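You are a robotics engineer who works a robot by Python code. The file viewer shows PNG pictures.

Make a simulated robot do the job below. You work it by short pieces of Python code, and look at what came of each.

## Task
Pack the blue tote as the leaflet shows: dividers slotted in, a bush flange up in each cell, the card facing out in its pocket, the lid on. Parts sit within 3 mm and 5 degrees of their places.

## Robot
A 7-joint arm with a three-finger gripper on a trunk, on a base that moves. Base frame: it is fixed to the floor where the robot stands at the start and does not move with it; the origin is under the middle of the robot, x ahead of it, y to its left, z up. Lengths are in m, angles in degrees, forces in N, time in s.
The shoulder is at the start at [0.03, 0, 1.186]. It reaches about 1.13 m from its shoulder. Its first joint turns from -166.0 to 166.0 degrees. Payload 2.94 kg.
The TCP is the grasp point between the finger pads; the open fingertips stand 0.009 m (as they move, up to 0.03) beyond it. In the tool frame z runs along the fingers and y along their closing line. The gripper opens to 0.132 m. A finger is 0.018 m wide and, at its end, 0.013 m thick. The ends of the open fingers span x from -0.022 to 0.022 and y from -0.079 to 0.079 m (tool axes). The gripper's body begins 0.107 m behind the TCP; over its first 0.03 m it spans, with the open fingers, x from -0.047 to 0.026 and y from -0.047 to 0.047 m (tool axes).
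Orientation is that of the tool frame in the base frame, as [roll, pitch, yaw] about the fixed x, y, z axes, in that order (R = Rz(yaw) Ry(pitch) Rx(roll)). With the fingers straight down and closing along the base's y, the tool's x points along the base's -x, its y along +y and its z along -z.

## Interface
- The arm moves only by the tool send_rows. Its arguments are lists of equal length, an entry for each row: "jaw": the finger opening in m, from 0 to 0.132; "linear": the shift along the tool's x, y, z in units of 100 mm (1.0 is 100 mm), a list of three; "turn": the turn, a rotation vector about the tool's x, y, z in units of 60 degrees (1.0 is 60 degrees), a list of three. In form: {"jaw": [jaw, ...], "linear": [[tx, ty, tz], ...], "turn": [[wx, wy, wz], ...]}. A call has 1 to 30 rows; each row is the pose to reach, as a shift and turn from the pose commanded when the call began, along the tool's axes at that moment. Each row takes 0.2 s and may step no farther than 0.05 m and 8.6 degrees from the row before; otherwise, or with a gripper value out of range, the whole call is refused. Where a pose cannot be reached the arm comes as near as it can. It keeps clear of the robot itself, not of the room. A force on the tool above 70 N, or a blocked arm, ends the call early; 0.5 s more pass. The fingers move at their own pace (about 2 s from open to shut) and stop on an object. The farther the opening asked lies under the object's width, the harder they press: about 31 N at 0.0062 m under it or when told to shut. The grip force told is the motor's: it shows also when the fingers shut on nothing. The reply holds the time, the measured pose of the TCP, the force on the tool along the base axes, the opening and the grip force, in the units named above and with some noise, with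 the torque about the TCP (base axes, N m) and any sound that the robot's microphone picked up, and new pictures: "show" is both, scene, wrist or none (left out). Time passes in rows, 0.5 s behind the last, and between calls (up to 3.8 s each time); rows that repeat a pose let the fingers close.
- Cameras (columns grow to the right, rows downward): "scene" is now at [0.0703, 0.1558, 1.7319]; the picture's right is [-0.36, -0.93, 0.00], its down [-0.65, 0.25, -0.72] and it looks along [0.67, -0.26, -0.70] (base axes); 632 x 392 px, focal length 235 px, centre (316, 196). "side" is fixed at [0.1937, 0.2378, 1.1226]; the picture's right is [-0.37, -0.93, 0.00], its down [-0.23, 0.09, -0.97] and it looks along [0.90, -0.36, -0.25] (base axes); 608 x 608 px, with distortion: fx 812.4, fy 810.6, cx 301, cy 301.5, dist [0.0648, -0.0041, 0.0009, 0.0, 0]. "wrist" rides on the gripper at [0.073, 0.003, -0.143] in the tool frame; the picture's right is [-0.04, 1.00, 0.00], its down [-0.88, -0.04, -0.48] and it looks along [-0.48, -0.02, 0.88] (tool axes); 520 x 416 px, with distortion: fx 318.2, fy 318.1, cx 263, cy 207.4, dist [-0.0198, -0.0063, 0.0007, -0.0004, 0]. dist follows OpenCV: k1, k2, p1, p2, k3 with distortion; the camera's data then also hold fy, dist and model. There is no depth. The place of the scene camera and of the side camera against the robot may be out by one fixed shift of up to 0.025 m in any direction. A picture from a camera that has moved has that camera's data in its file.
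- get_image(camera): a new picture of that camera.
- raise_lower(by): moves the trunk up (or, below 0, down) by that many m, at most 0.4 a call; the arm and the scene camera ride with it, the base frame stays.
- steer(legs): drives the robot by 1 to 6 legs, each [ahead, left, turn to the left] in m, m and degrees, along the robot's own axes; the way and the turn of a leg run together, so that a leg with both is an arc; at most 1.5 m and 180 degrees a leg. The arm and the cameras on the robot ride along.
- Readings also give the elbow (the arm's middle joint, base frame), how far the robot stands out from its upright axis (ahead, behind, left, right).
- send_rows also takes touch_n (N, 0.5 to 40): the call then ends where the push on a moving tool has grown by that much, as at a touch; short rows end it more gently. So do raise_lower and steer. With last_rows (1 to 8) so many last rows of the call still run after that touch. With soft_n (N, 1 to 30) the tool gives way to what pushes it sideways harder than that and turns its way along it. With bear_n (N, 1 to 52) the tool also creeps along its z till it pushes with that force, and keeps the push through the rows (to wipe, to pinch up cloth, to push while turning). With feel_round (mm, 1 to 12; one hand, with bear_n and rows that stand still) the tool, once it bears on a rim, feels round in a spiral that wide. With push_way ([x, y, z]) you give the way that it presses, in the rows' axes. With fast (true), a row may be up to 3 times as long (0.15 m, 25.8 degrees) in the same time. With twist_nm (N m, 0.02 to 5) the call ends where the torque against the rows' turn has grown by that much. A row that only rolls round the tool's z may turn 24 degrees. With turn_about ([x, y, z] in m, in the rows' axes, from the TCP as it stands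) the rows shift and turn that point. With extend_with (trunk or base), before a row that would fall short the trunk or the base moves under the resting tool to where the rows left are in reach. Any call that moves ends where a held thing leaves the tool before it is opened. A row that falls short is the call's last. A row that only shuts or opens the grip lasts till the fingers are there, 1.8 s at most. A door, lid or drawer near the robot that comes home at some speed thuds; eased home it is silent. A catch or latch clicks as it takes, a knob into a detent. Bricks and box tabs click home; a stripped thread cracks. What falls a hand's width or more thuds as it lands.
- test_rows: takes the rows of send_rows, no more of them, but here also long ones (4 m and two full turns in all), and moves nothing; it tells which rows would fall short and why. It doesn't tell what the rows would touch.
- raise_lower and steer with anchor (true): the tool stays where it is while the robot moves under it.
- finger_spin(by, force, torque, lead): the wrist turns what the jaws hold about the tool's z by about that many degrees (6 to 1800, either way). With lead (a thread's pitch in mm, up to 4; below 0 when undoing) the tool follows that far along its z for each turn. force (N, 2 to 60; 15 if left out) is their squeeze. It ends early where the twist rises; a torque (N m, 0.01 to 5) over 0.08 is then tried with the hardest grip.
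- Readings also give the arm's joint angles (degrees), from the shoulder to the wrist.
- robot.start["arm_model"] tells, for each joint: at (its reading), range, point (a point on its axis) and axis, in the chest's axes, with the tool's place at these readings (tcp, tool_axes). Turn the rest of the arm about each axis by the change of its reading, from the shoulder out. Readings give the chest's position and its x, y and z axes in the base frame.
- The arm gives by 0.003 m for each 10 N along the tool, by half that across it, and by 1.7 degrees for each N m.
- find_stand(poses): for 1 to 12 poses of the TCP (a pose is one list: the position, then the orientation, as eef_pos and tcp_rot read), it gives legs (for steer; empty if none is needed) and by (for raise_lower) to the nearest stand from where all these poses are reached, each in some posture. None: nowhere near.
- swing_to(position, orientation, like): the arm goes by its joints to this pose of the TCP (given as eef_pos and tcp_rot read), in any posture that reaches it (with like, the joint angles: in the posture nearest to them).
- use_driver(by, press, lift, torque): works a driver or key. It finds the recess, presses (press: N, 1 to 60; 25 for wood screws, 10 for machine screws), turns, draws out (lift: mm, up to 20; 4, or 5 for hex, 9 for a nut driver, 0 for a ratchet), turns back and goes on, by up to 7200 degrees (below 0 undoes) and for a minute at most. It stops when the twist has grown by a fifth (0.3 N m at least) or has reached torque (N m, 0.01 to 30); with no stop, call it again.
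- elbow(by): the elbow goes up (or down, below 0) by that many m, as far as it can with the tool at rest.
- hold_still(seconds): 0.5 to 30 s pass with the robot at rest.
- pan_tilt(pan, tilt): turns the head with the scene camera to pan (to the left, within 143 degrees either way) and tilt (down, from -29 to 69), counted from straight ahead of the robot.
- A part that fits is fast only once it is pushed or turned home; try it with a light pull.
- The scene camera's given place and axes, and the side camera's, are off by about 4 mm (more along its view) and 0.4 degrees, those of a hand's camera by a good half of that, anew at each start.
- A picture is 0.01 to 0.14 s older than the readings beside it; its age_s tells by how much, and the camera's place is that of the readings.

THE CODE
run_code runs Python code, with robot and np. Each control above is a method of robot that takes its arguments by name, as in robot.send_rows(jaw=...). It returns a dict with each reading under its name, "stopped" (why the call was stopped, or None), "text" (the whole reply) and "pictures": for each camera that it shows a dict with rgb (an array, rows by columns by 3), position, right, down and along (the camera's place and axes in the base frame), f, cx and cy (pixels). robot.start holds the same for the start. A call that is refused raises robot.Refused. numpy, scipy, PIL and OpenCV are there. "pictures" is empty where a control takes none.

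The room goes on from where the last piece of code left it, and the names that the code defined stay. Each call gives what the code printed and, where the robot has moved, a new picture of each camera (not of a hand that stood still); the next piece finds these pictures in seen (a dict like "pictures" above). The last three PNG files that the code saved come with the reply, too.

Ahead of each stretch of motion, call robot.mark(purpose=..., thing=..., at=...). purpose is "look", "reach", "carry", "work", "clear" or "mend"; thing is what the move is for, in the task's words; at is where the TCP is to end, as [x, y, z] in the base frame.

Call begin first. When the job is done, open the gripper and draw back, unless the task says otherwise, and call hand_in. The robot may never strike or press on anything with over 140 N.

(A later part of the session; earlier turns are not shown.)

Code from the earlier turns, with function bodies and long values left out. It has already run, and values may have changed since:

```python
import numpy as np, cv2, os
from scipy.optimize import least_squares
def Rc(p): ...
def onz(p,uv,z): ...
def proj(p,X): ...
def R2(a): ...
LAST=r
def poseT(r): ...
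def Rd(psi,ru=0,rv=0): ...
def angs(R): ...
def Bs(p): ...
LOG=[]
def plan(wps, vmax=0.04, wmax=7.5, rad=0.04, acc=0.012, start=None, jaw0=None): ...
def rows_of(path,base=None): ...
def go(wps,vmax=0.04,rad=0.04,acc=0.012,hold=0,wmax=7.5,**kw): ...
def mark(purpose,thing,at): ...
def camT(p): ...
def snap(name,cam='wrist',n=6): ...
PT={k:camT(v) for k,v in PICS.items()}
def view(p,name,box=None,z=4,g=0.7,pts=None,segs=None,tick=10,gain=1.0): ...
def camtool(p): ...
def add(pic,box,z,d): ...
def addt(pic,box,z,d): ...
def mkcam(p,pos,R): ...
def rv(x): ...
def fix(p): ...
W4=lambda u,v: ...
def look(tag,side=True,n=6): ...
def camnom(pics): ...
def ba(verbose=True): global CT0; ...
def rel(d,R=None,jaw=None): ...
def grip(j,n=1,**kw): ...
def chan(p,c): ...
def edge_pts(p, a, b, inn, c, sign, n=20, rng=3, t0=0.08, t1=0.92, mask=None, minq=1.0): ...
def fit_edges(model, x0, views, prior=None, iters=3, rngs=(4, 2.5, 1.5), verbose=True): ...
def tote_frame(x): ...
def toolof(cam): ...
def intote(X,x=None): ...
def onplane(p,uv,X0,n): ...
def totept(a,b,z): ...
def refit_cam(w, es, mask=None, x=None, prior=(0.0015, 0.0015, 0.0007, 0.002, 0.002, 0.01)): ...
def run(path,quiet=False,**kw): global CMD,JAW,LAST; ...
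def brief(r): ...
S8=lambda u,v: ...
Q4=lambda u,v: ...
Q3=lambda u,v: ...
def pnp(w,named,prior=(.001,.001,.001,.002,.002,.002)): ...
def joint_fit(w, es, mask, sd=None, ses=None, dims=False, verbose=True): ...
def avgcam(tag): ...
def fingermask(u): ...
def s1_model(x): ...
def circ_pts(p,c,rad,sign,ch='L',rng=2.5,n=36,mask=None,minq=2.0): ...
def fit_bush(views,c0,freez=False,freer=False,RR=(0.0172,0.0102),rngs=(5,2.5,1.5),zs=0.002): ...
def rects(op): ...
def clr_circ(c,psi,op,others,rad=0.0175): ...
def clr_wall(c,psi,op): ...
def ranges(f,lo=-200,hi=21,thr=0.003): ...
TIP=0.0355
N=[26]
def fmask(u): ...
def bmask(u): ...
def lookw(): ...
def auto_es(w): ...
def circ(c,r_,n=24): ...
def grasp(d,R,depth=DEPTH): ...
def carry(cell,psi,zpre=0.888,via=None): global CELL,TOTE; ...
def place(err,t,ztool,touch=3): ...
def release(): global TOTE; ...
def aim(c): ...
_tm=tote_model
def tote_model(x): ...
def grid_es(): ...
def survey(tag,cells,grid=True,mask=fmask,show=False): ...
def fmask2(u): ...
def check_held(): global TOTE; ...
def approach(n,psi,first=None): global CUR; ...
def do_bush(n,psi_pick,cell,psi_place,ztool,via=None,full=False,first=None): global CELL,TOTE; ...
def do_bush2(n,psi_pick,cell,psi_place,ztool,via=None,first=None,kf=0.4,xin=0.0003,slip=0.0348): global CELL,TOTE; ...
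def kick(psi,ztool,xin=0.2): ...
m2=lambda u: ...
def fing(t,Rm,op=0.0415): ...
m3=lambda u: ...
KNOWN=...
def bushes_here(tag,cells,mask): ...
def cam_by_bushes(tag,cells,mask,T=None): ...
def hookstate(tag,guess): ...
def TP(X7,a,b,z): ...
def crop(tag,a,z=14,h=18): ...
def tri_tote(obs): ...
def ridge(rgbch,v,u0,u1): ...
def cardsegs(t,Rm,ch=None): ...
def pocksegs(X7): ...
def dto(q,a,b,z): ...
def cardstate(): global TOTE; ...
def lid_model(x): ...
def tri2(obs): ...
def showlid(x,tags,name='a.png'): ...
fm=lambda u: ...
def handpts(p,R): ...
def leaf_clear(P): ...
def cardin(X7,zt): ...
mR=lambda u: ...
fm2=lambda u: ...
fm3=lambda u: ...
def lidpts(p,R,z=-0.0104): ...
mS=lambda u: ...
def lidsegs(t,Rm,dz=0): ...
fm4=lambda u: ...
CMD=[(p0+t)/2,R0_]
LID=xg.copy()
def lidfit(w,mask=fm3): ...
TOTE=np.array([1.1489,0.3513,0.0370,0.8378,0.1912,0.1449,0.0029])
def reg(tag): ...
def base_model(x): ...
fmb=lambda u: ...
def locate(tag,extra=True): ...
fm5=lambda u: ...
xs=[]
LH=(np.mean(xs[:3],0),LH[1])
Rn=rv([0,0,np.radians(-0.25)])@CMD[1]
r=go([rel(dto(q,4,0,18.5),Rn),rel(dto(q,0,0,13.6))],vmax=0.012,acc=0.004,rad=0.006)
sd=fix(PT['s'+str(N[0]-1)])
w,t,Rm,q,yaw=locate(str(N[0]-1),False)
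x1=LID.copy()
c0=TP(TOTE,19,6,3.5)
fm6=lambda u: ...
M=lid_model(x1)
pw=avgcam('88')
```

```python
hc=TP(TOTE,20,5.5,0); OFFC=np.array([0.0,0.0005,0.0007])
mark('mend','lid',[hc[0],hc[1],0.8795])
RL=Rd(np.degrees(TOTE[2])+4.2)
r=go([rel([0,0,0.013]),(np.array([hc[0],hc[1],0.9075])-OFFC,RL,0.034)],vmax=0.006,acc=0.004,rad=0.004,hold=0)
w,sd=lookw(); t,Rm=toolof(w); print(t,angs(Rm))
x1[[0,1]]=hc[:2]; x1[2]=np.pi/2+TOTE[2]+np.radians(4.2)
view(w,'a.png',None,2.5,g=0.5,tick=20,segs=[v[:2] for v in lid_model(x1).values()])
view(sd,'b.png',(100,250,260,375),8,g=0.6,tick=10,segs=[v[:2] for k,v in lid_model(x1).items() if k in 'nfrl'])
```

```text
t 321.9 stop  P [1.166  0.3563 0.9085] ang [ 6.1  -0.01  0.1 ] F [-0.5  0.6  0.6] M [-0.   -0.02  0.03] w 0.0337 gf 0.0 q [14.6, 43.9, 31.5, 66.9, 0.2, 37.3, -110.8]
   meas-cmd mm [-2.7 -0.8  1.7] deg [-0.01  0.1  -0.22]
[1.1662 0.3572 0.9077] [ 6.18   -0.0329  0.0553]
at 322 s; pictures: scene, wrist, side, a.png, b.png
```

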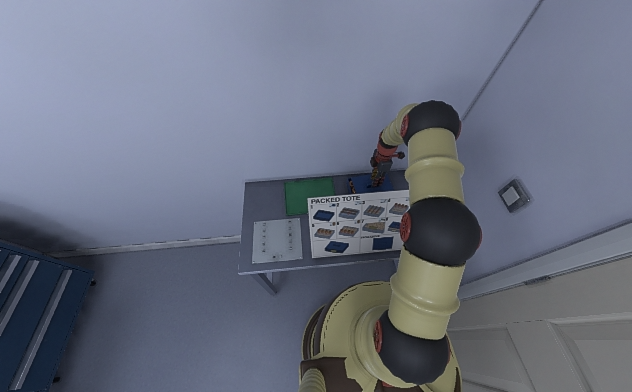

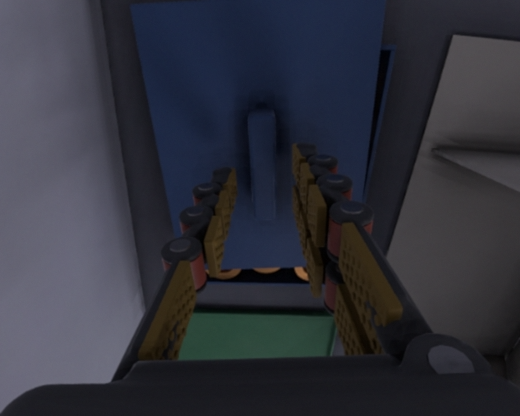

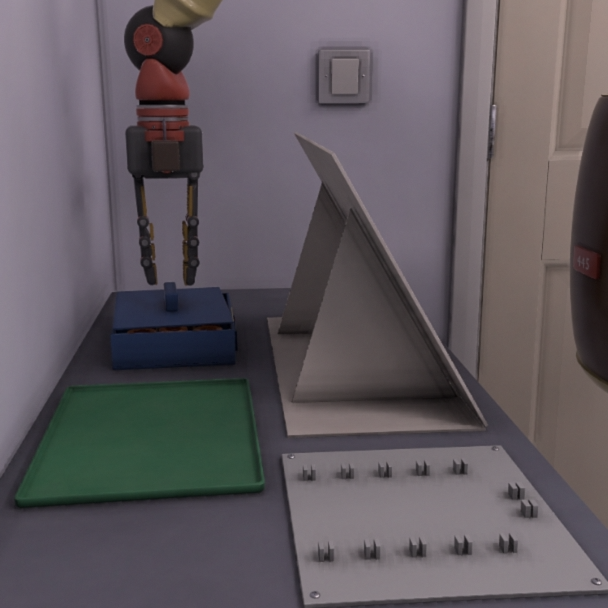

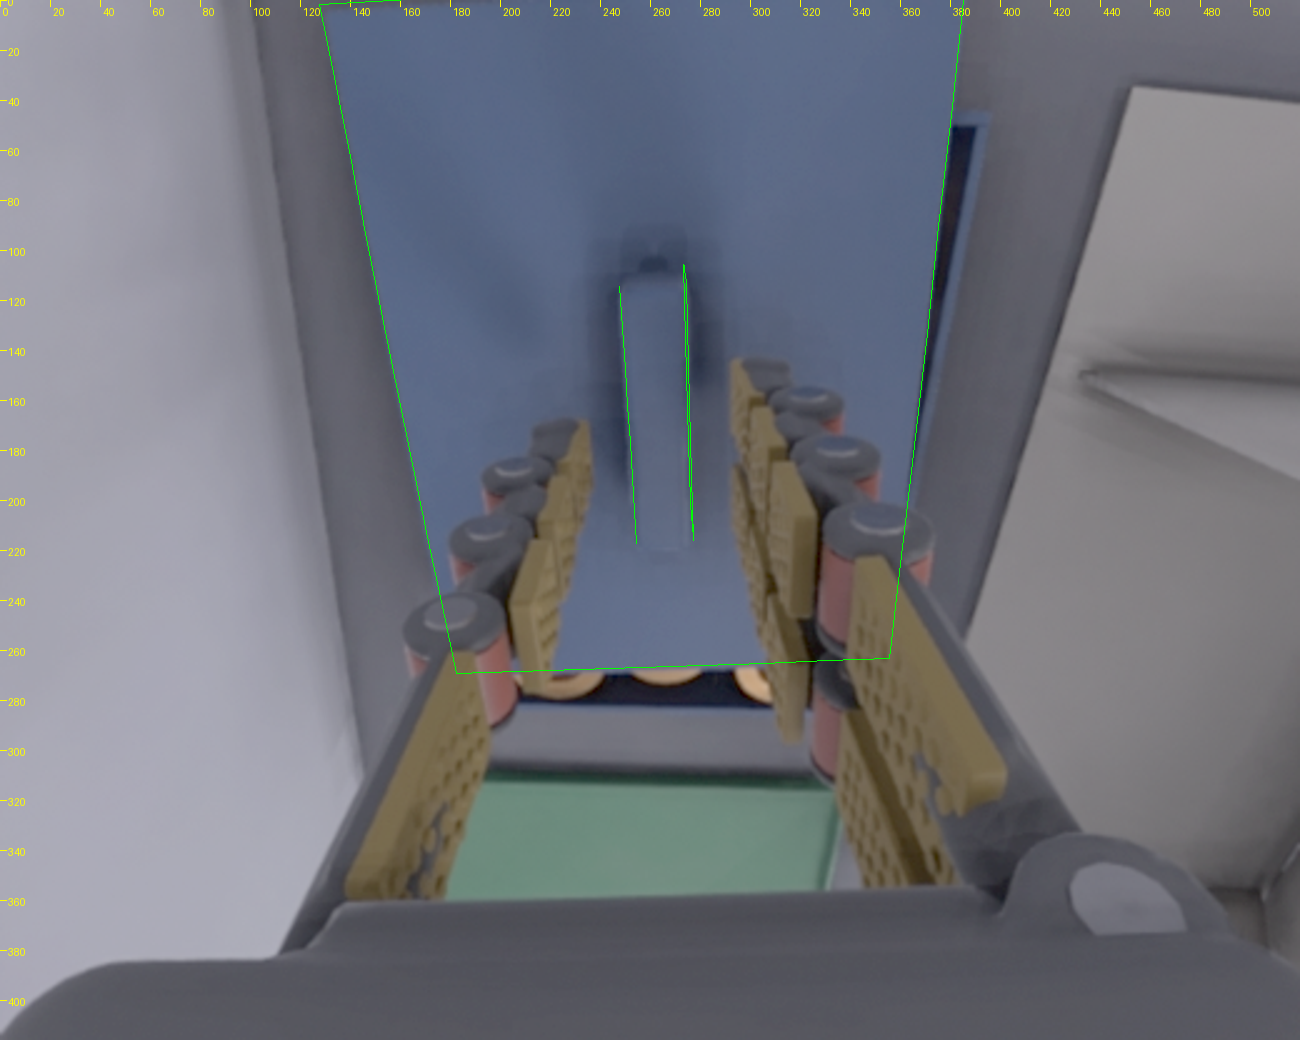

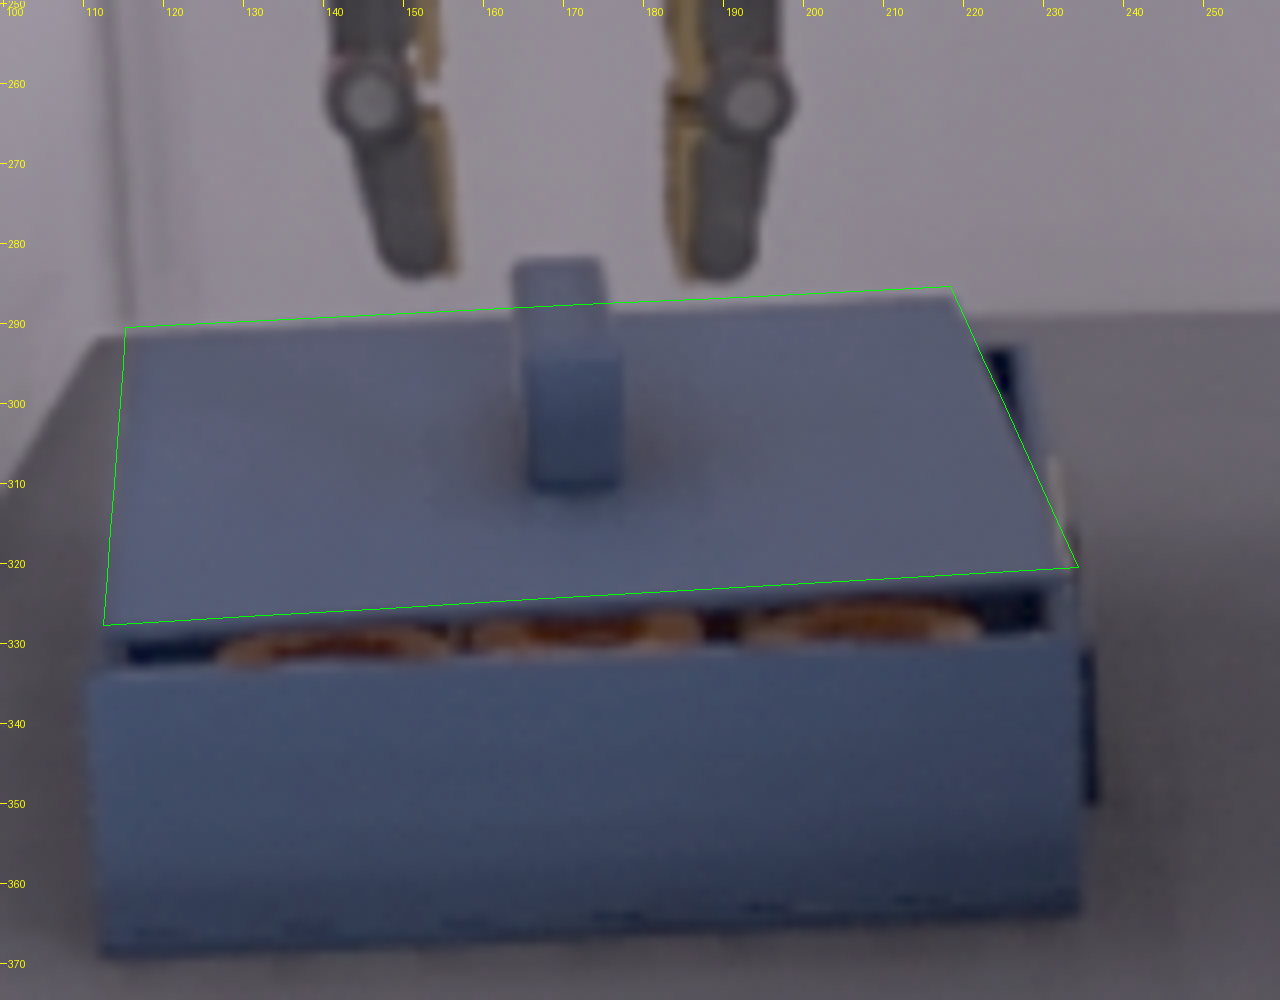

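```python
esd=[('n','blue',1,0.02,0.95),('f','blue',1,0.02,0.95),('r','blue',1,0.05,0.95),('l','blue',1,0.05,0.95)]
xg=fit_edges(lid_model,x1,[(w,esd,fm2)],prior=[.01,.01,.05,.002,1e-5,1e-5,1e-5,1e-5,1e-5],rngs=(4,2.5,1.5)); print(intote(xg[[0,1,3]]).round(1),np.degrees(xg[2]))
d=np.array([xg[0],xg[1],0.8408+0.0055+0.0355])-t; print(d*1e3)
assert np.linalg.norm(d[:2])<0.005
Rn=rv([0,0,xg[2]-np.pi/2-np.radians(angs(Rm)[0])])@CMD[1]
r=go([rel([d[0],d[1],-0.008],Rn,0.030),rel(d,None,0.026)],vmax=0.006,acc=0.004,rad=0.003,touch_n=4)
assert not r['stopped']
r=grip(0.0112,2)
r=go([rel([0,0,0.034])],vmax=0.006,acc=0.002,touch_n=6)
w,sd=lookw(); t,Rm=toolof(w); print(t,angs(Rm))
LH=(np.array([0.0,0,0.041]),LH[1]); xg=lidfit(w,fm5)
view(sd,'b.png',(100,250,260,375),8,g=0.6,tick=10)
```

```text
[(0, 'n', 12, 0.12, 0.21), (0, 'f', 15, 0.0, 0.07), (0, 'r', 2, -0.1, 0.0), (0, 'l', 6, -0.23, 0.45)]
[18.3  5.8  3.2] 95.82335901146459
[  0.7368   0.5483 -25.9014]
t 324.2 stop  P [1.168  0.3585 0.8811] ang [5.9  0.09 0.11] F [ 0.1  0.  -0.2] M [-0.    0.04  0.01] w 0.0255 gf 0.0 q [14.5, 46.7, 31.8, 65.3, 0.1, 35.8, -110.4]
   meas-cmd mm [-1.4  0.9  0.2] deg [ 0.09  0.11 -0.06]
t 325.8 stop  P [1.1677 0.3574 0.8811] ang [ 5.9  -0.01  0.1 ] F [2.2 0.  0.2] M [-0.02 -0.02  0.  ] w 0.0162 gf 19.5 q [14.5, 46.7, 31.8, 65.3, 0.0, 35.9, -110.4]
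    ['mean force: [-0.01, -0.35, 0.39]']
   meas-cmd mm [-1.7 -0.2  0.2] deg [-0.01  0.1  -0.06]
t 327.9 stop  P [1.1677 0.3577 0.9153] ang [ 5.9  -0.1  -0.01] F [ 0.6 -0.1 -0.5] M [-0.   -0.02  0.01] w 0.0162 gf 18.4 q [14.6, 43.4, 31.3, 67.2, 0.1, 37.9, -110.5]
   meas-cmd mm [-1.7  0.2  0.4] deg [-0.1  -0.01 -0.06]
[1.1677 0.3584 0.9152] [ 5.8855 -0.0987 -0.0391]
[(0, 'n', 13, -0.01, 0.07), (0, 'f', 16, 0.0, 0.07), (0, 'l', 5, -0.02, 0.17)]
[1.1683 0.3584 1.6717 0.8749 0.1912 0.1449 0.0688 0.0155 0.023 ] 95.78 in hand [ 0.5  0.1 40.3]
at 328 s; pictures: scene, wrist, side, b.png
```

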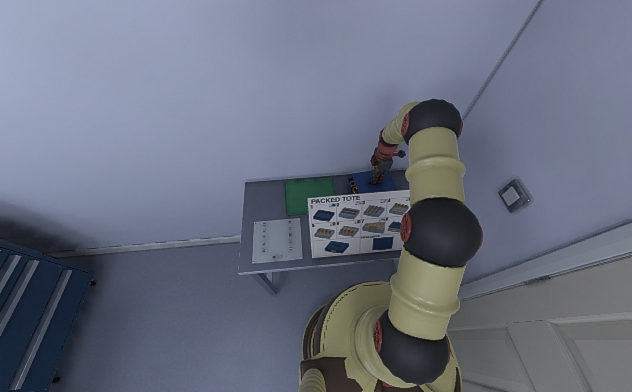

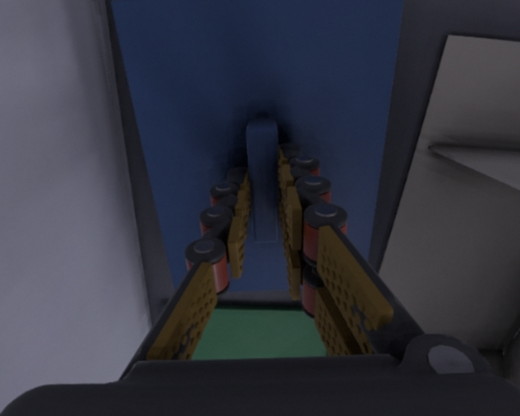

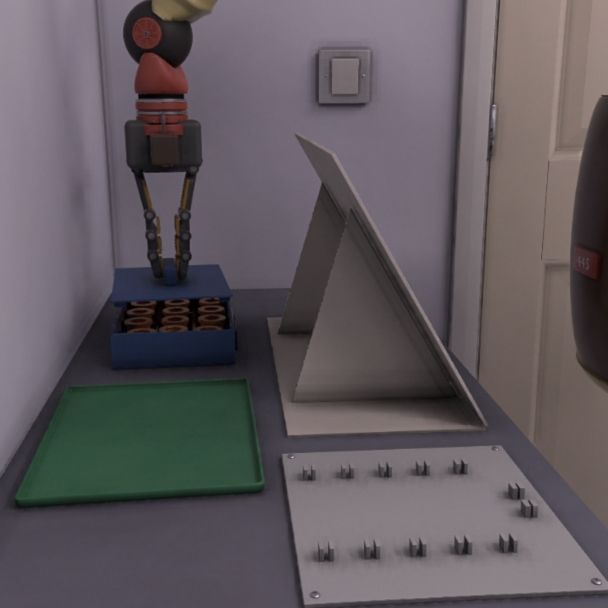

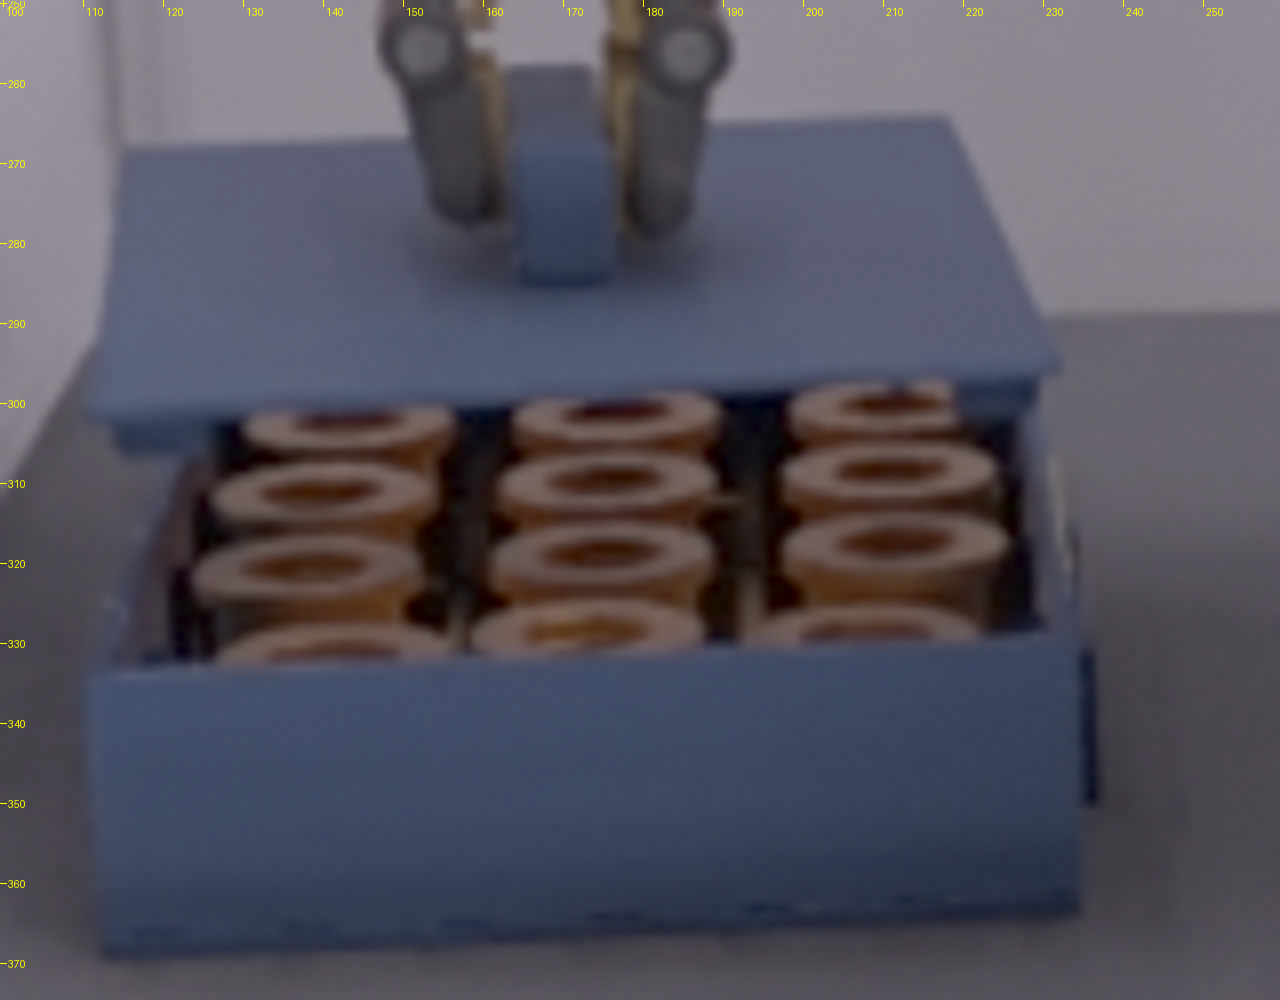

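```python
for uv in [(70,387),(247.5,380),(263.5,486),(17,497)]: print(onz(sd,uv,0.803).round(3))
pw=avgcam('80'); print([onz(pw,uv,0.803).round(3) for uv in[(222,10),(497,20)]])
print(poseT(LAST)[0]-CMD[0])
```

```text
[0.972 0.454 0.803]
[0.973 0.263 0.803]
[0.722 0.256 0.803]
[0.725 0.449 0.803]
[array([0.986, 0.266, 0.803]), array([0.978, 0.457, 0.803])]
[-0.0017  0.0002  0.0004]
at 328 s; pictures: none, as the robot has not moved
```

```python
LH=(Rm.T@(xg[[0,1,3]]-t),Rm.T@rv([0,0,xg[2]]))
PARK=np.array([0.862,0.357,0.8475]); mark('mend','lid',PARK)
Rn=rv([0,0,np.radians(2.0-5.8)])@CMD[1]
path=plan([(np.array([PARK[0],PARK[1],0.915]),Rn),(PARK+[0,0,0.008],)],vmax=0.018,acc=0.003,rad=0.05)
print(len(path))
r=run(path)
assert not r['stopped'] and r['grip_width']>0.014
r=go([rel([0,0,-0.013])],vmax=0.002,acc=0.002,touch_n=2.5)
w,sd=lookw(); t,Rm=toolof(w); xg=lidfit(w,fm5)
```

```text
26
t 334.1 stop  P [0.8595 0.3571 0.8562] ang [ 2.3  0.1 -0.1] F [-0.3 -0.4 -0.1] M [ 0.02  0.03 -0.02] w 0.0162 gf 19.0 q [-12.0, 48.4, 32.6, 64.9, -0.3, 33.7, -80.0]
   meas-cmd mm [-2.5  0.1  0.7] deg [ 0.1  -0.1   0.14]
t 335.8 stop stopped in row 6: the force on the tool changed by as much as was aske P [0.8603 0.358  0.848 ] ang [2.3 0.  0. ] F [-0.4  0.3 -0.6] M [-0.03  0.1  -0.03] w 0.0162 gf 18.3 q [-11.9, 49.3, 32.6, 64.3, -0.1, 33.4, -80.2]
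   meas-cmd mm [-1.7  1.   0.8] deg [0.   0.   0.14]
[(0, 'n', 13, 0.0, 0.07), (0, 'f', 16, -0.01, 0.09), (0, 'l', 5, 0.0, 0.06)]
[0.8608 0.3579 1.6097 0.8077 0.1912 0.1449 0.0688 0.0155 0.023 ] 92.23 in hand [ 0.4  0.1 40.2]
at 336 s; pictures: scene, wrist, side
```

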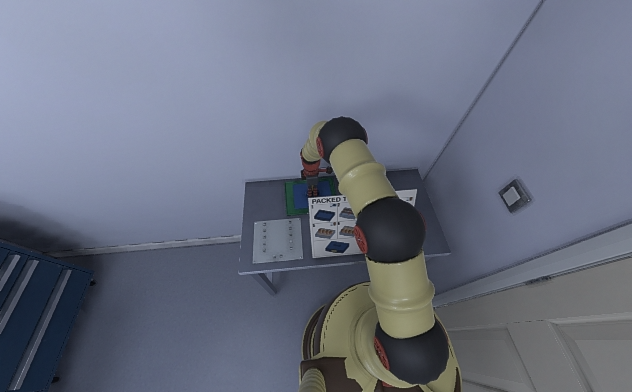

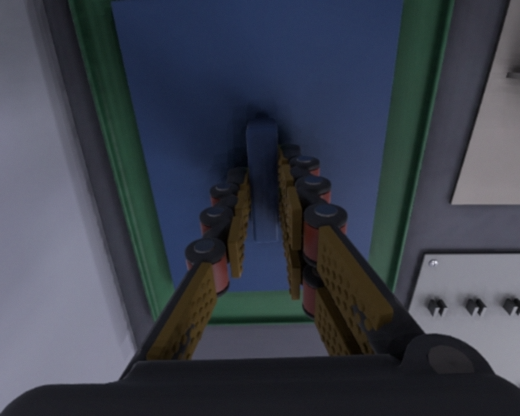

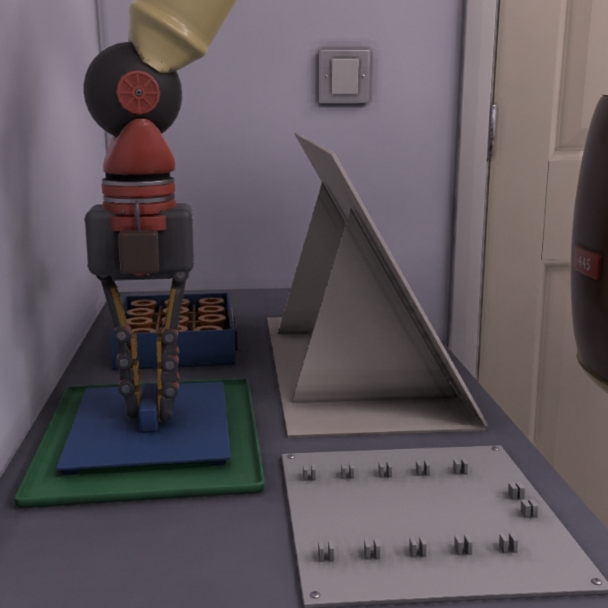

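```python
LIDP=xg.copy()
mark('clear','lid',CMD[0]+[0,0,0.05]); grip(0.032,1,quiet=True)
Rflat=Rd(-25+np.degrees(TOTE[2])); TH=np.radians(25); RH=Rflat@rv([0,-TH,0])
EH=np.array([0.0223,0.0226,TIP]); OFFC=np.array([-0.001,0.0005,0.0])
Ea=TP(TOTE,-74,39,-4.5)+Rflat[:,0]*0.0025
pA=Ea+[0,0,0.020]-RH@EH-OFFC; print(pA)
mark('mend','bush',pA-[0,0,0.023])
path=plan([(CMD[0]+[0,0,0.05],),(pA+[-0.02,0,0.012],RH),(pA,)],vmax=0.035,acc=0.008,rad=0.025)
def tips(p,R,op=0.032):
    h=op/2+0.0006; return p+np.array([(x,y,TIP) for x in(-0.0223,0.0223) for y in(h,h+0.013)]+[(x,y,TIP) for x in(-0.009,0.009) for y in(-h,-h-0.013)])@R.T
for p,R,j in path: print(p.round(3),'tip z',tips(p,R)[:,2].min().round(4),'vmax',handpts(p,R)[:,1].max().round(3),'leaf',round(leaf_clear(handpts(p,R))*1e3))
print(robot.test_rows(**rows_of(path))['text'])
```

```text
[1.0808 0.4089 0.8949]
[0.862 0.357 0.855] tip z 0.8192 vmax 0.408 leaf 122
[0.862 0.357 0.87 ] tip z 0.8341 vmax 0.408 leaf 121
[0.866 0.358 0.888] tip z 0.8527 vmax 0.409 leaf 120
[0.886 0.363 0.898] tip z 0.8615 vmax 0.413 leaf 123
[0.917 0.371 0.9  ] tip z 0.8614 vmax 0.422 leaf 127
[0.949 0.38  0.901] tip z 0.8617 vmax 0.43 leaf 130
[0.98  0.388 0.903] tip z 0.8623 vmax 0.438 leaf 132
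[1.011 0.396 0.905] tip z 0.8632 vmax 0.445 leaf 135
[1.04  0.404 0.906] tip z 0.8643 vmax 0.45 leaf 137
[1.061 0.408 0.905] tip z 0.8634 vmax 0.453 leaf 138
[1.074 0.409 0.899] tip z 0.8571 vmax 0.454 leaf 139
[1.081 0.409 0.895] tip z 0.8533 vmax 0.454 leaf 139
every row is in reach
at 337 s; pictures: scene, wrist, side
```

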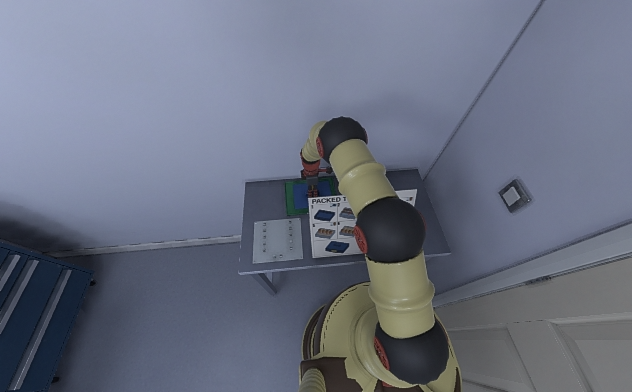

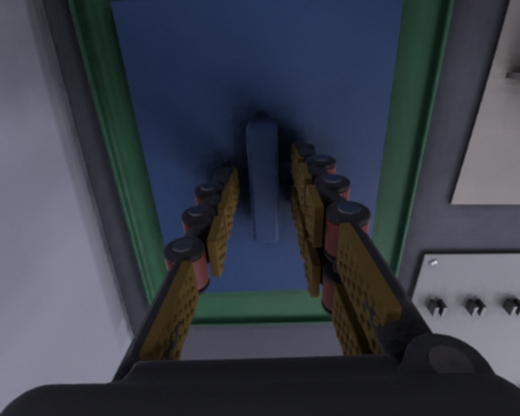

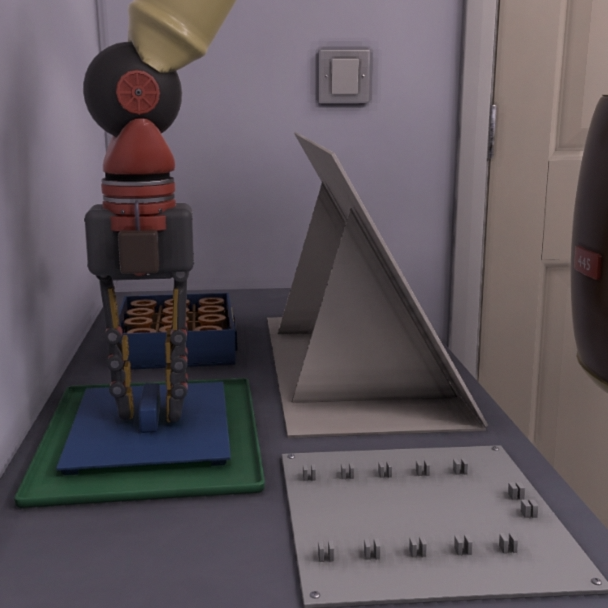

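```python
r=run(path)
lookw(); tag=str(N[0]-1)
m7=lambda u:u[1]>350 or (u[1]>140 and 288<u[0]<318+(u[1]-138)*0.85) or (u[1]>163 and 205-(u[1]-163)*0.7<u[0]<240)
REF=[(23,46),(69,46),(69,0),(23,0),(-23,0),(23,-46),(69,-46),(-23,-46),(-23,46)]
w=cam_by_bushes(tag,REF,m7); t,Rm=toolof(w); o={}
G={**{k:np.array(k)+KNOWN[k] for k in KNOWN},(-69,46):np.array([-74,39.]),(-69,-46):np.array([-75,-41.])}
for cell,g in G.items():
    x,k,m=fit_bush([(w,m7)],TP(TOTE,g[0],g[1],-4.5),RR=(0.0173,0.0096)); o[cell]=x; print(cell,(intote(x[:3])[:2]-cell).round(1),k,round(m,2))
print('E',intote(t+Rm@EH).round(1))
view(w,'a.png',None,2.5,g=0.55,tick=20,segs=sum([circ(x[:3],x[3])+circ(x[:3],x[4]) for x in o.values()],[])+[v[:2] for v in _tm(TOTE).values()])
```

```text
t 339.9 stop  P [1.0782 0.4087 0.8979] ang [-22.74   9.83  22.99] F [-0.1  0.8 -0.6] M [-0.04 -0.01  0.  ] w 0.0318 gf 0.0 q [15.7, 47.4, 34.9, 59.8, 39.6, 41.2, -114.1]
   meas-cmd mm [-2.6 -0.2  3. ] deg [ 0.17 -0.07  0.1 ]
cam shift [ 3.4 -0.6 -2.9] [-0.03  0.05 -0.11] n 100 med 0.52
(23, 46) [-0.6  0.4] 8 0.05
(69, 46) [ 1.  -1.1] 0 9
(-23, 46) [-0.7 -0.4] 67 0.2
(-69, 46) [-6.3 -7.2] 64 0.19
(69, 0) [ 0.1 -0.4] 0 9
(23, 0) [-0.1  0.3] 0 9
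(-23, 0) [0.6 0.1] 20 0.79
(-69, 0) [1.6 1.5] 71 0.11
(23, -46) [ 0.4 -0.3] 0 9
(-23, -46) [0.9 0. ] 6 0.13
(69, -46) [-1.  -2.5] 2 0.0
(-69, -46) [-6.7  6. ] 72 0.1
E [-69.7  37.6  15.3]
at 340 s; pictures: scene, wrist, side, a.png
```

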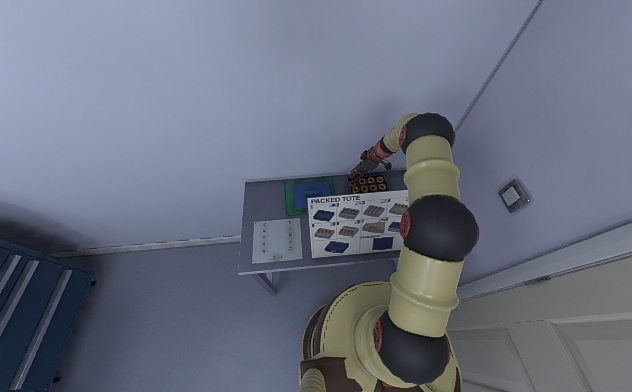

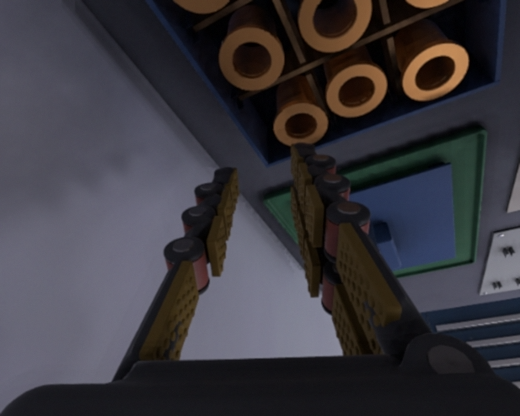

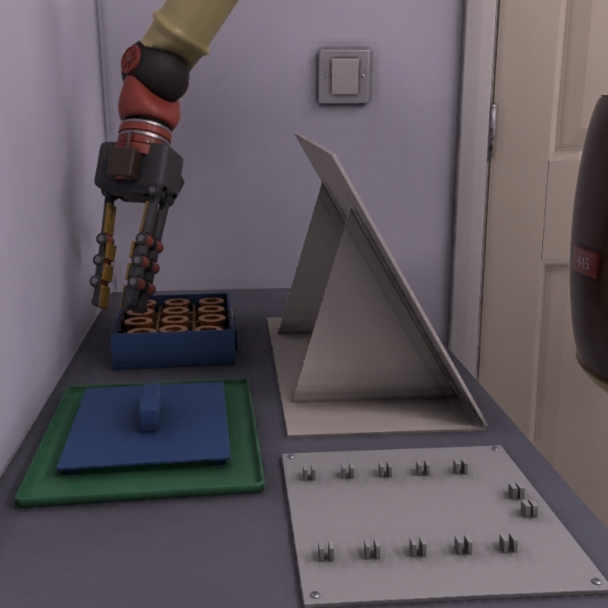

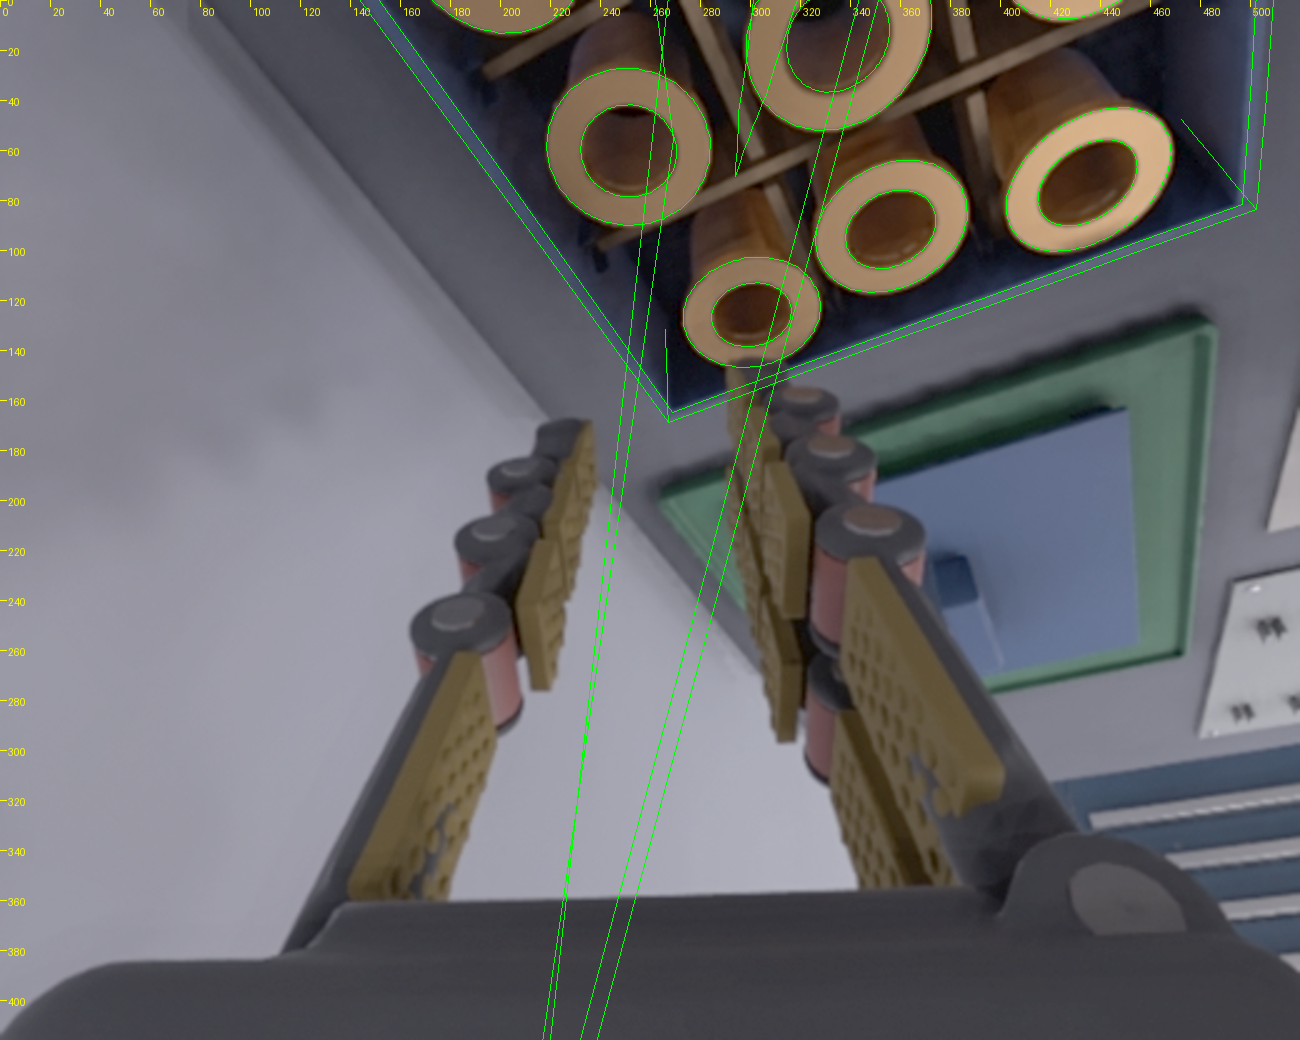

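```python
def cam_mixed(tag,cells,mask,edges=('in','il','ir')):
    w0=avgcam(tag); o=w0['position']; d=np.array([0.003,0,-0.002,0,0,0.]); cam=lambda d:mkcam(w0,o+d[:3],rv(d[3:])@Rc(w0)); T0=_tm(TOTE)
    C=[TP(TOTE,*(np.array(c)+KNOWN[c]),-4.5) for c in cells]
    for rng in (6,3,1.5):
        w=cam(d); P=[];U=[];Nn=[]
        for X in C:
            for rad,sg in((0.0173,-1),(0.0096,1)):
                for a,uv,nn in circ_pts(w,X,rad,sg,rng=rng,mask=mask): P.append(X+rad*np.array([np.cos(a),np.sin(a),0]));U.append(uv);Nn.append(nn)
        nb=len(P)
        for k in edges:
            a,b,n=T0[k]
            for tt,uv,nn in edge_pts(w,a,b,n,'L',-1,n=40,rng=min(rng,3.5),t0=0.03,t1=0.97 if k=='in' else 0.55,mask=mask): P.append(a+(b-a)*tt);U.append(uv);Nn.append(nn)
        P,U,Nn=map(np.array,(P,U,Nn)); f=lambda d:((proj(cam(d),P)-U)*Nn).sum(1)
        d=least_squares(lambda d:np.r_[f(d)/0.5,d/np.array([.003,.003,.002,.002,.002,.003])],d,x_scale=1e-3,loss='cauchy').x
    print('cam shift',(d[:3]*1e3).round(1),np.degrees(d[3:]).round(2),'n',nb,len(P)-nb,'med',np.median(np.abs(f(d)[:nb])).round(2),np.median(np.abs(f(d)[nb:])).round(2))
    return cam(d)
POS={(-69,46):np.array([-75.3,38.8]),(-69,0):np.array([-67.4,1.4]),(-69,-46):np.array([-75.7,-40.0])}
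def hs(tag,cur=None,edges=('in','il','ir')):
    w=cam_mixed(tag,[(-23,46),(-23,0),(-23,-46)],m7,edges); t,Rm=toolof(w); S=[]
    for cell,g in POS.items():
        u=proj(w,TP(TOTE,g[0],g[1],-4.5))[0]
        if not(0<u[0]<520 and 0<u[1]<400): continue
        x,k,m=fit_bush([(w,m7)],TP(TOTE,g[0],g[1],-4.5),RR=(0.0173,0.0096)); S+=circ(x[:3],x[3])+circ(x[:3],x[4])
        if k>15: POS[cell]=intote(x[:3])[:2]
        print('  ',cell,'at',intote(x[:3])[:2].round(1),'err',(intote(x[:3])[:2]-cell).round(1),k,round(m,2))
    E=intote(t+Rm@EH); print('   E',E.round(1))
    T0=_tm(TOTE); view(w,'a.png',(170,20,450,220),4.5,g=0.55,tick=20,segs=S+fing(t,Rm,0.032)+[T0['in'][:2],T0['on'][:2]])
    return w,t,Rm,E
w,t,Rm,E=hs(tag)
```

```text
cam shift [ 4.4 -0.8 -2.1] [-0.06  0.23 -0.03] n 114 89 med 0.64 0.1
   (-69, 46) at [-75.8  38.6] err [-6.8 -7.4] 65 0.1
   (-69, 0) at [-67.8   1. ] err [1.2 1. ] 72 0.12
   (-69, -46) at [-76.3 -40.8] err [-7.3  5.2] 41 0.18
   E [-69.2  37.2  16.5]
at 340 s; pictures: a.png
```

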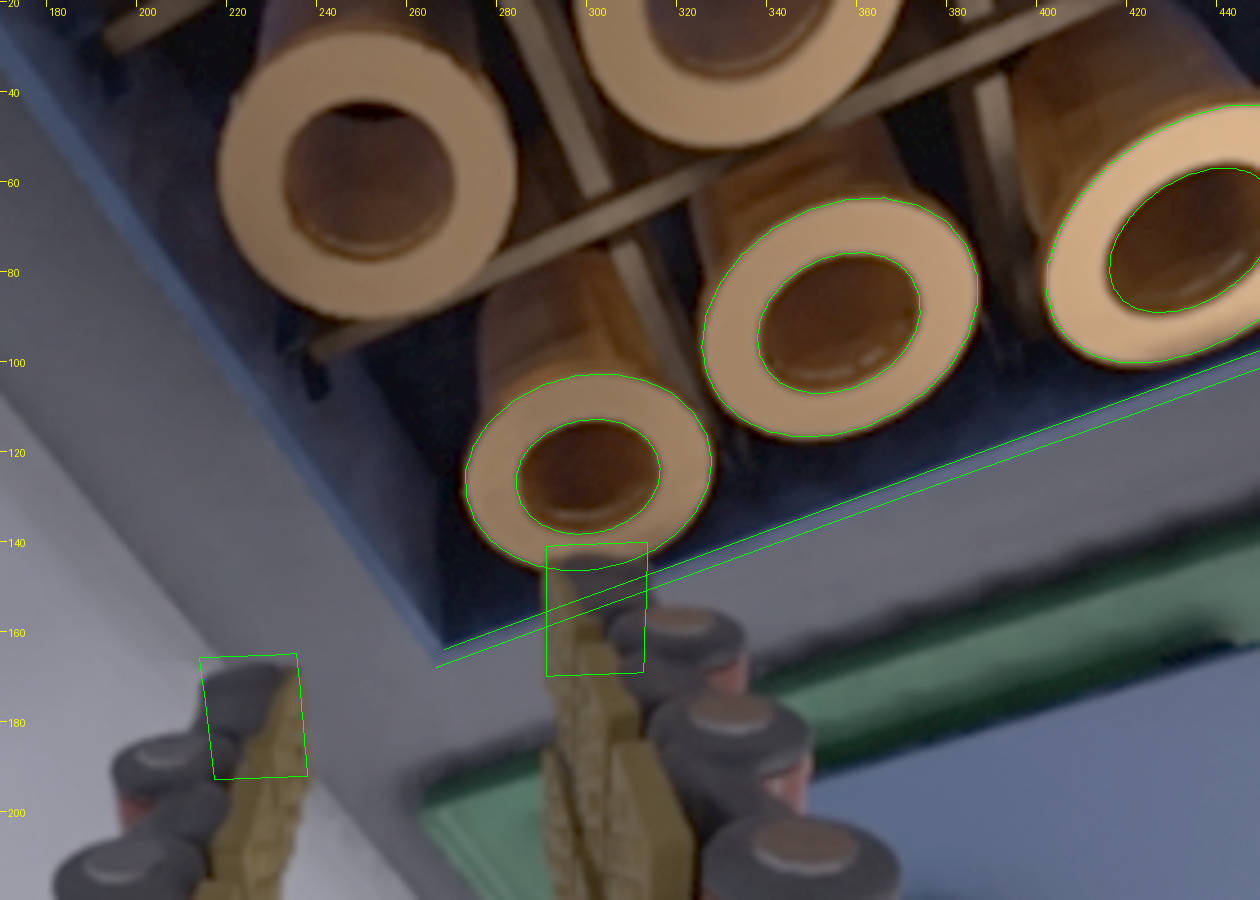

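```python
E0=np.array([-69.4,37.4,16.0]); c,e1,e2=tote_frame(TOTE)
r=go([rel(dto(E0,-73.2,37.6,2)),rel(dto(E0,-73.2,37.6,-7.8))],vmax=0.005,acc=0.003,rad=0.003,touch_n=2.5)
if not r['stopped']:
    r=go([rel((e1*7.0+e2*8.6)*1e-3)],vmax=0.002,acc=0.002,touch_n=2.5); POS[(-69,46)]=np.array([-70.5,44.8])
lookw(); w,t,Rm,E=hs(str(N[0]-1))
```

```text
t 341.5 stop  P [1.0749 0.4099 0.8729] ang [-22.72   9.74  23.03] F [-0.3  0.3 -0.1] M [ 0.02 -0.    0.  ] w 0.0318 gf 0.0 q [15.4, 49.9, 35.3, 58.1, 40.6, 40.2, -115.1]
   meas-cmd mm [-2.1  0.9  1.8] deg [ 0.08 -0.04  0.14]
t 343.4 stop  P [1.082  0.4184 0.8724] ang [-22.72   9.74  23.03] F [-0.5  0.5  0.8] M [0.05 0.01 0.01] w 0.0318 gf 0.3 q [15.7, 51.5, 34.0, 56.5, 39.5, 41.3, -114.0]
   meas-cmd mm [-1.6  0.6  1.3] deg [ 0.08 -0.04  0.14]
cam shift [ 3.3  1.3 -2.9] [-0.67  0.32  0.18] n 118 67 med 0.56 0.08
   (-69, 46) at [-70.   44.4] err [-1.  -1.6] 30 0.25
   (-69, 0) at [-67.9   1.4] err [1.1 1.4] 40 0.42
   (-69, -46) at [-76.5 -40.8] err [-7.5  5.2] 42 0.43
   E [-66.5  46.6  -9.3]
at 343 s; pictures: scene, wrist, side, a.png
```

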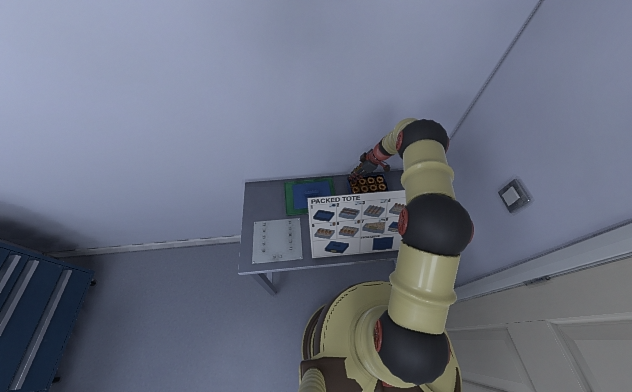

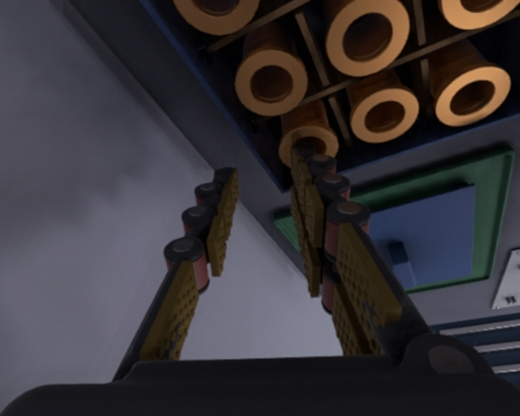

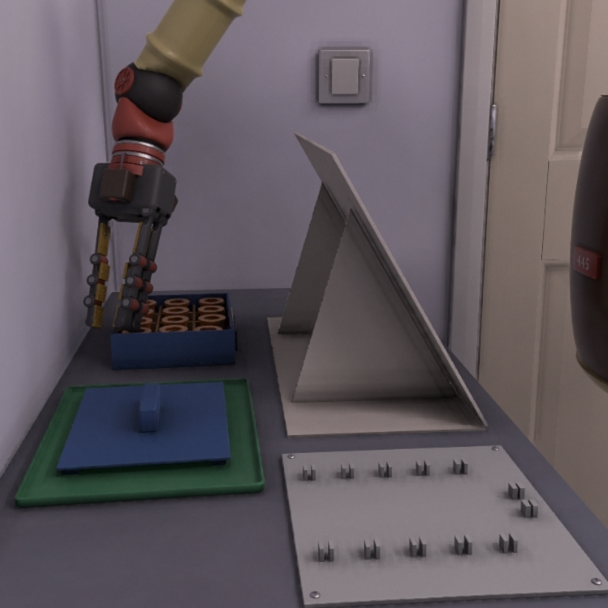

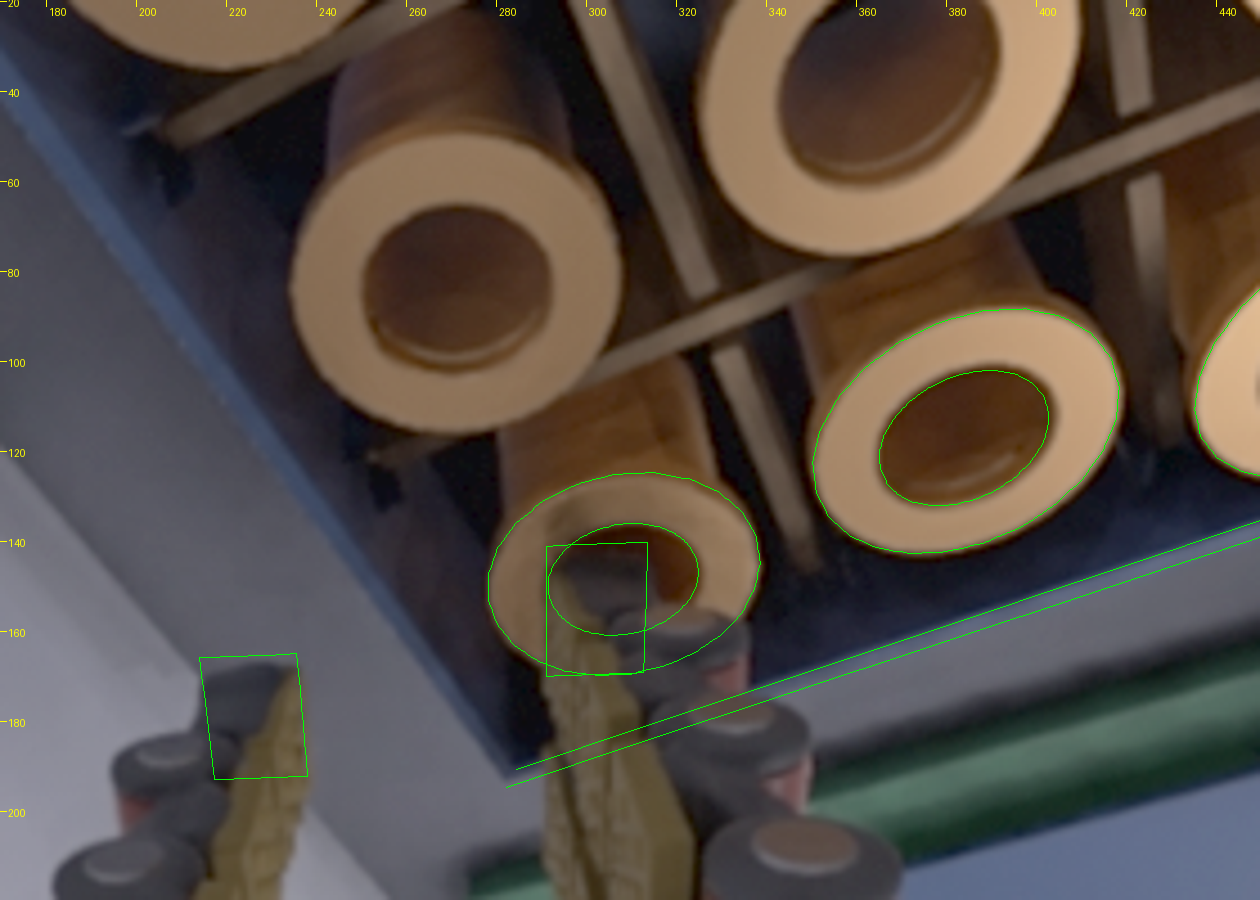

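```python
KNOWN[(-69,0)]=(1.45,1.1); KNOWN[(-23,46)]=(-0.6,-0.3); KNOWN[(23,46)]=(-0.45,0.7); KNOWN[(-23,0)]=(0.6,0.1); KNOWN[(-23,-46)]=(0.85,-0.3)
def hs(tag,edges=('in',),ref=[(-23,46),(-23,0),(-23,-46),(-69,0)]):
    w=cam_mixed(tag,ref,m7,edges); t,Rm=toolof(w); S=[]
    for cell,g in POS.items():
        u=proj(w,TP(TOTE,g[0],g[1],-4.5))[0]
        if not(0<u[0]<520 and 0<u[1]<400): continue
        x,k,m=fit_bush([(w,m7)],TP(TOTE,g[0],g[1],-4.5),RR=(0.0173,0.0096)); S+=circ(x[:3],x[3])+circ(x[:3],x[4])
        if k>15: POS[cell]=intote(x[:3])[:2]
        print('  ',cell,'at',intote(x[:3])[:2].round(1),'err',(intote(x[:3])[:2]-cell).round(1),k,round(m,2))
    E=intote(t+Rm@EH); print('   E',E.round(1))
    T0=_tm(TOTE); view(w,'a.png',(170,20,450,220),4.5,g=0.55,tick=20,segs=S+fing(t,Rm,0.032)+[T0['in'][:2],T0['on'][:2]])
    return w,t,Rm,E
w,t,Rm,E=hs(str(N[0]-1))
dd=np.array([-69.2,46.2])-POS[(-69,46)]; print(dd)
assert np.linalg.norm(dd)<3.5
r=go([rel((e1*dd[0]+e2*dd[1])*1e-3)],vmax=0.0015,acc=0.0015,touch_n=2.5); POS[(-69,46)]=np.array([-69.2,46.0])
lookw(); w,t,Rm,E=hs(str(N[0]-1))
```

```text
cam shift [ 3.3 -0.2 -1.6] [-0.23  0.07 -0.03] n 176 27 med 0.43 0.18
   (-69, 46) at [-70.   44.6] err [-1.  -1.4] 32 0.29
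   (-69, 0) at [-67.9   1.2] err [1.1 1.2] 42 0.35
   (-69, -46) at [-76.3 -40.9] err [-7.3  5.1] 42 0.32
   E [-65.8  46.5  -8.3]
[0.8444 1.5993]
t 344.0 stop  P [1.0825 0.42   0.8726] ang [-22.72   9.74  23.03] F [0.  0.  0.4] M [-0.02  0.02  0.03] w 0.0318 gf 0.2 q [15.7, 51.6, 33.9, 56.3, 39.4, 41.4, -113.9]
   meas-cmd mm [-2.   0.6  1.5] deg [ 0.08 -0.04  0.14]
cam shift [ 4.2 -0.9 -1.1] [-0.14  0.04 -0.06] n 180 27 med 0.49 0.18
   (-69, 46) at [-69.4  45.8] err [-0.4 -0.2] 31 0.31
   (-69, 0) at [-67.9   1.2] err [1.1 1.2] 42 0.36
   (-69, -46) at [-76.4 -40.8] err [-7.4  5.2] 39 0.34
   E [-64.9  47.7  -7.8]
at 344 s; pictures: scene, wrist, side, a.png
```

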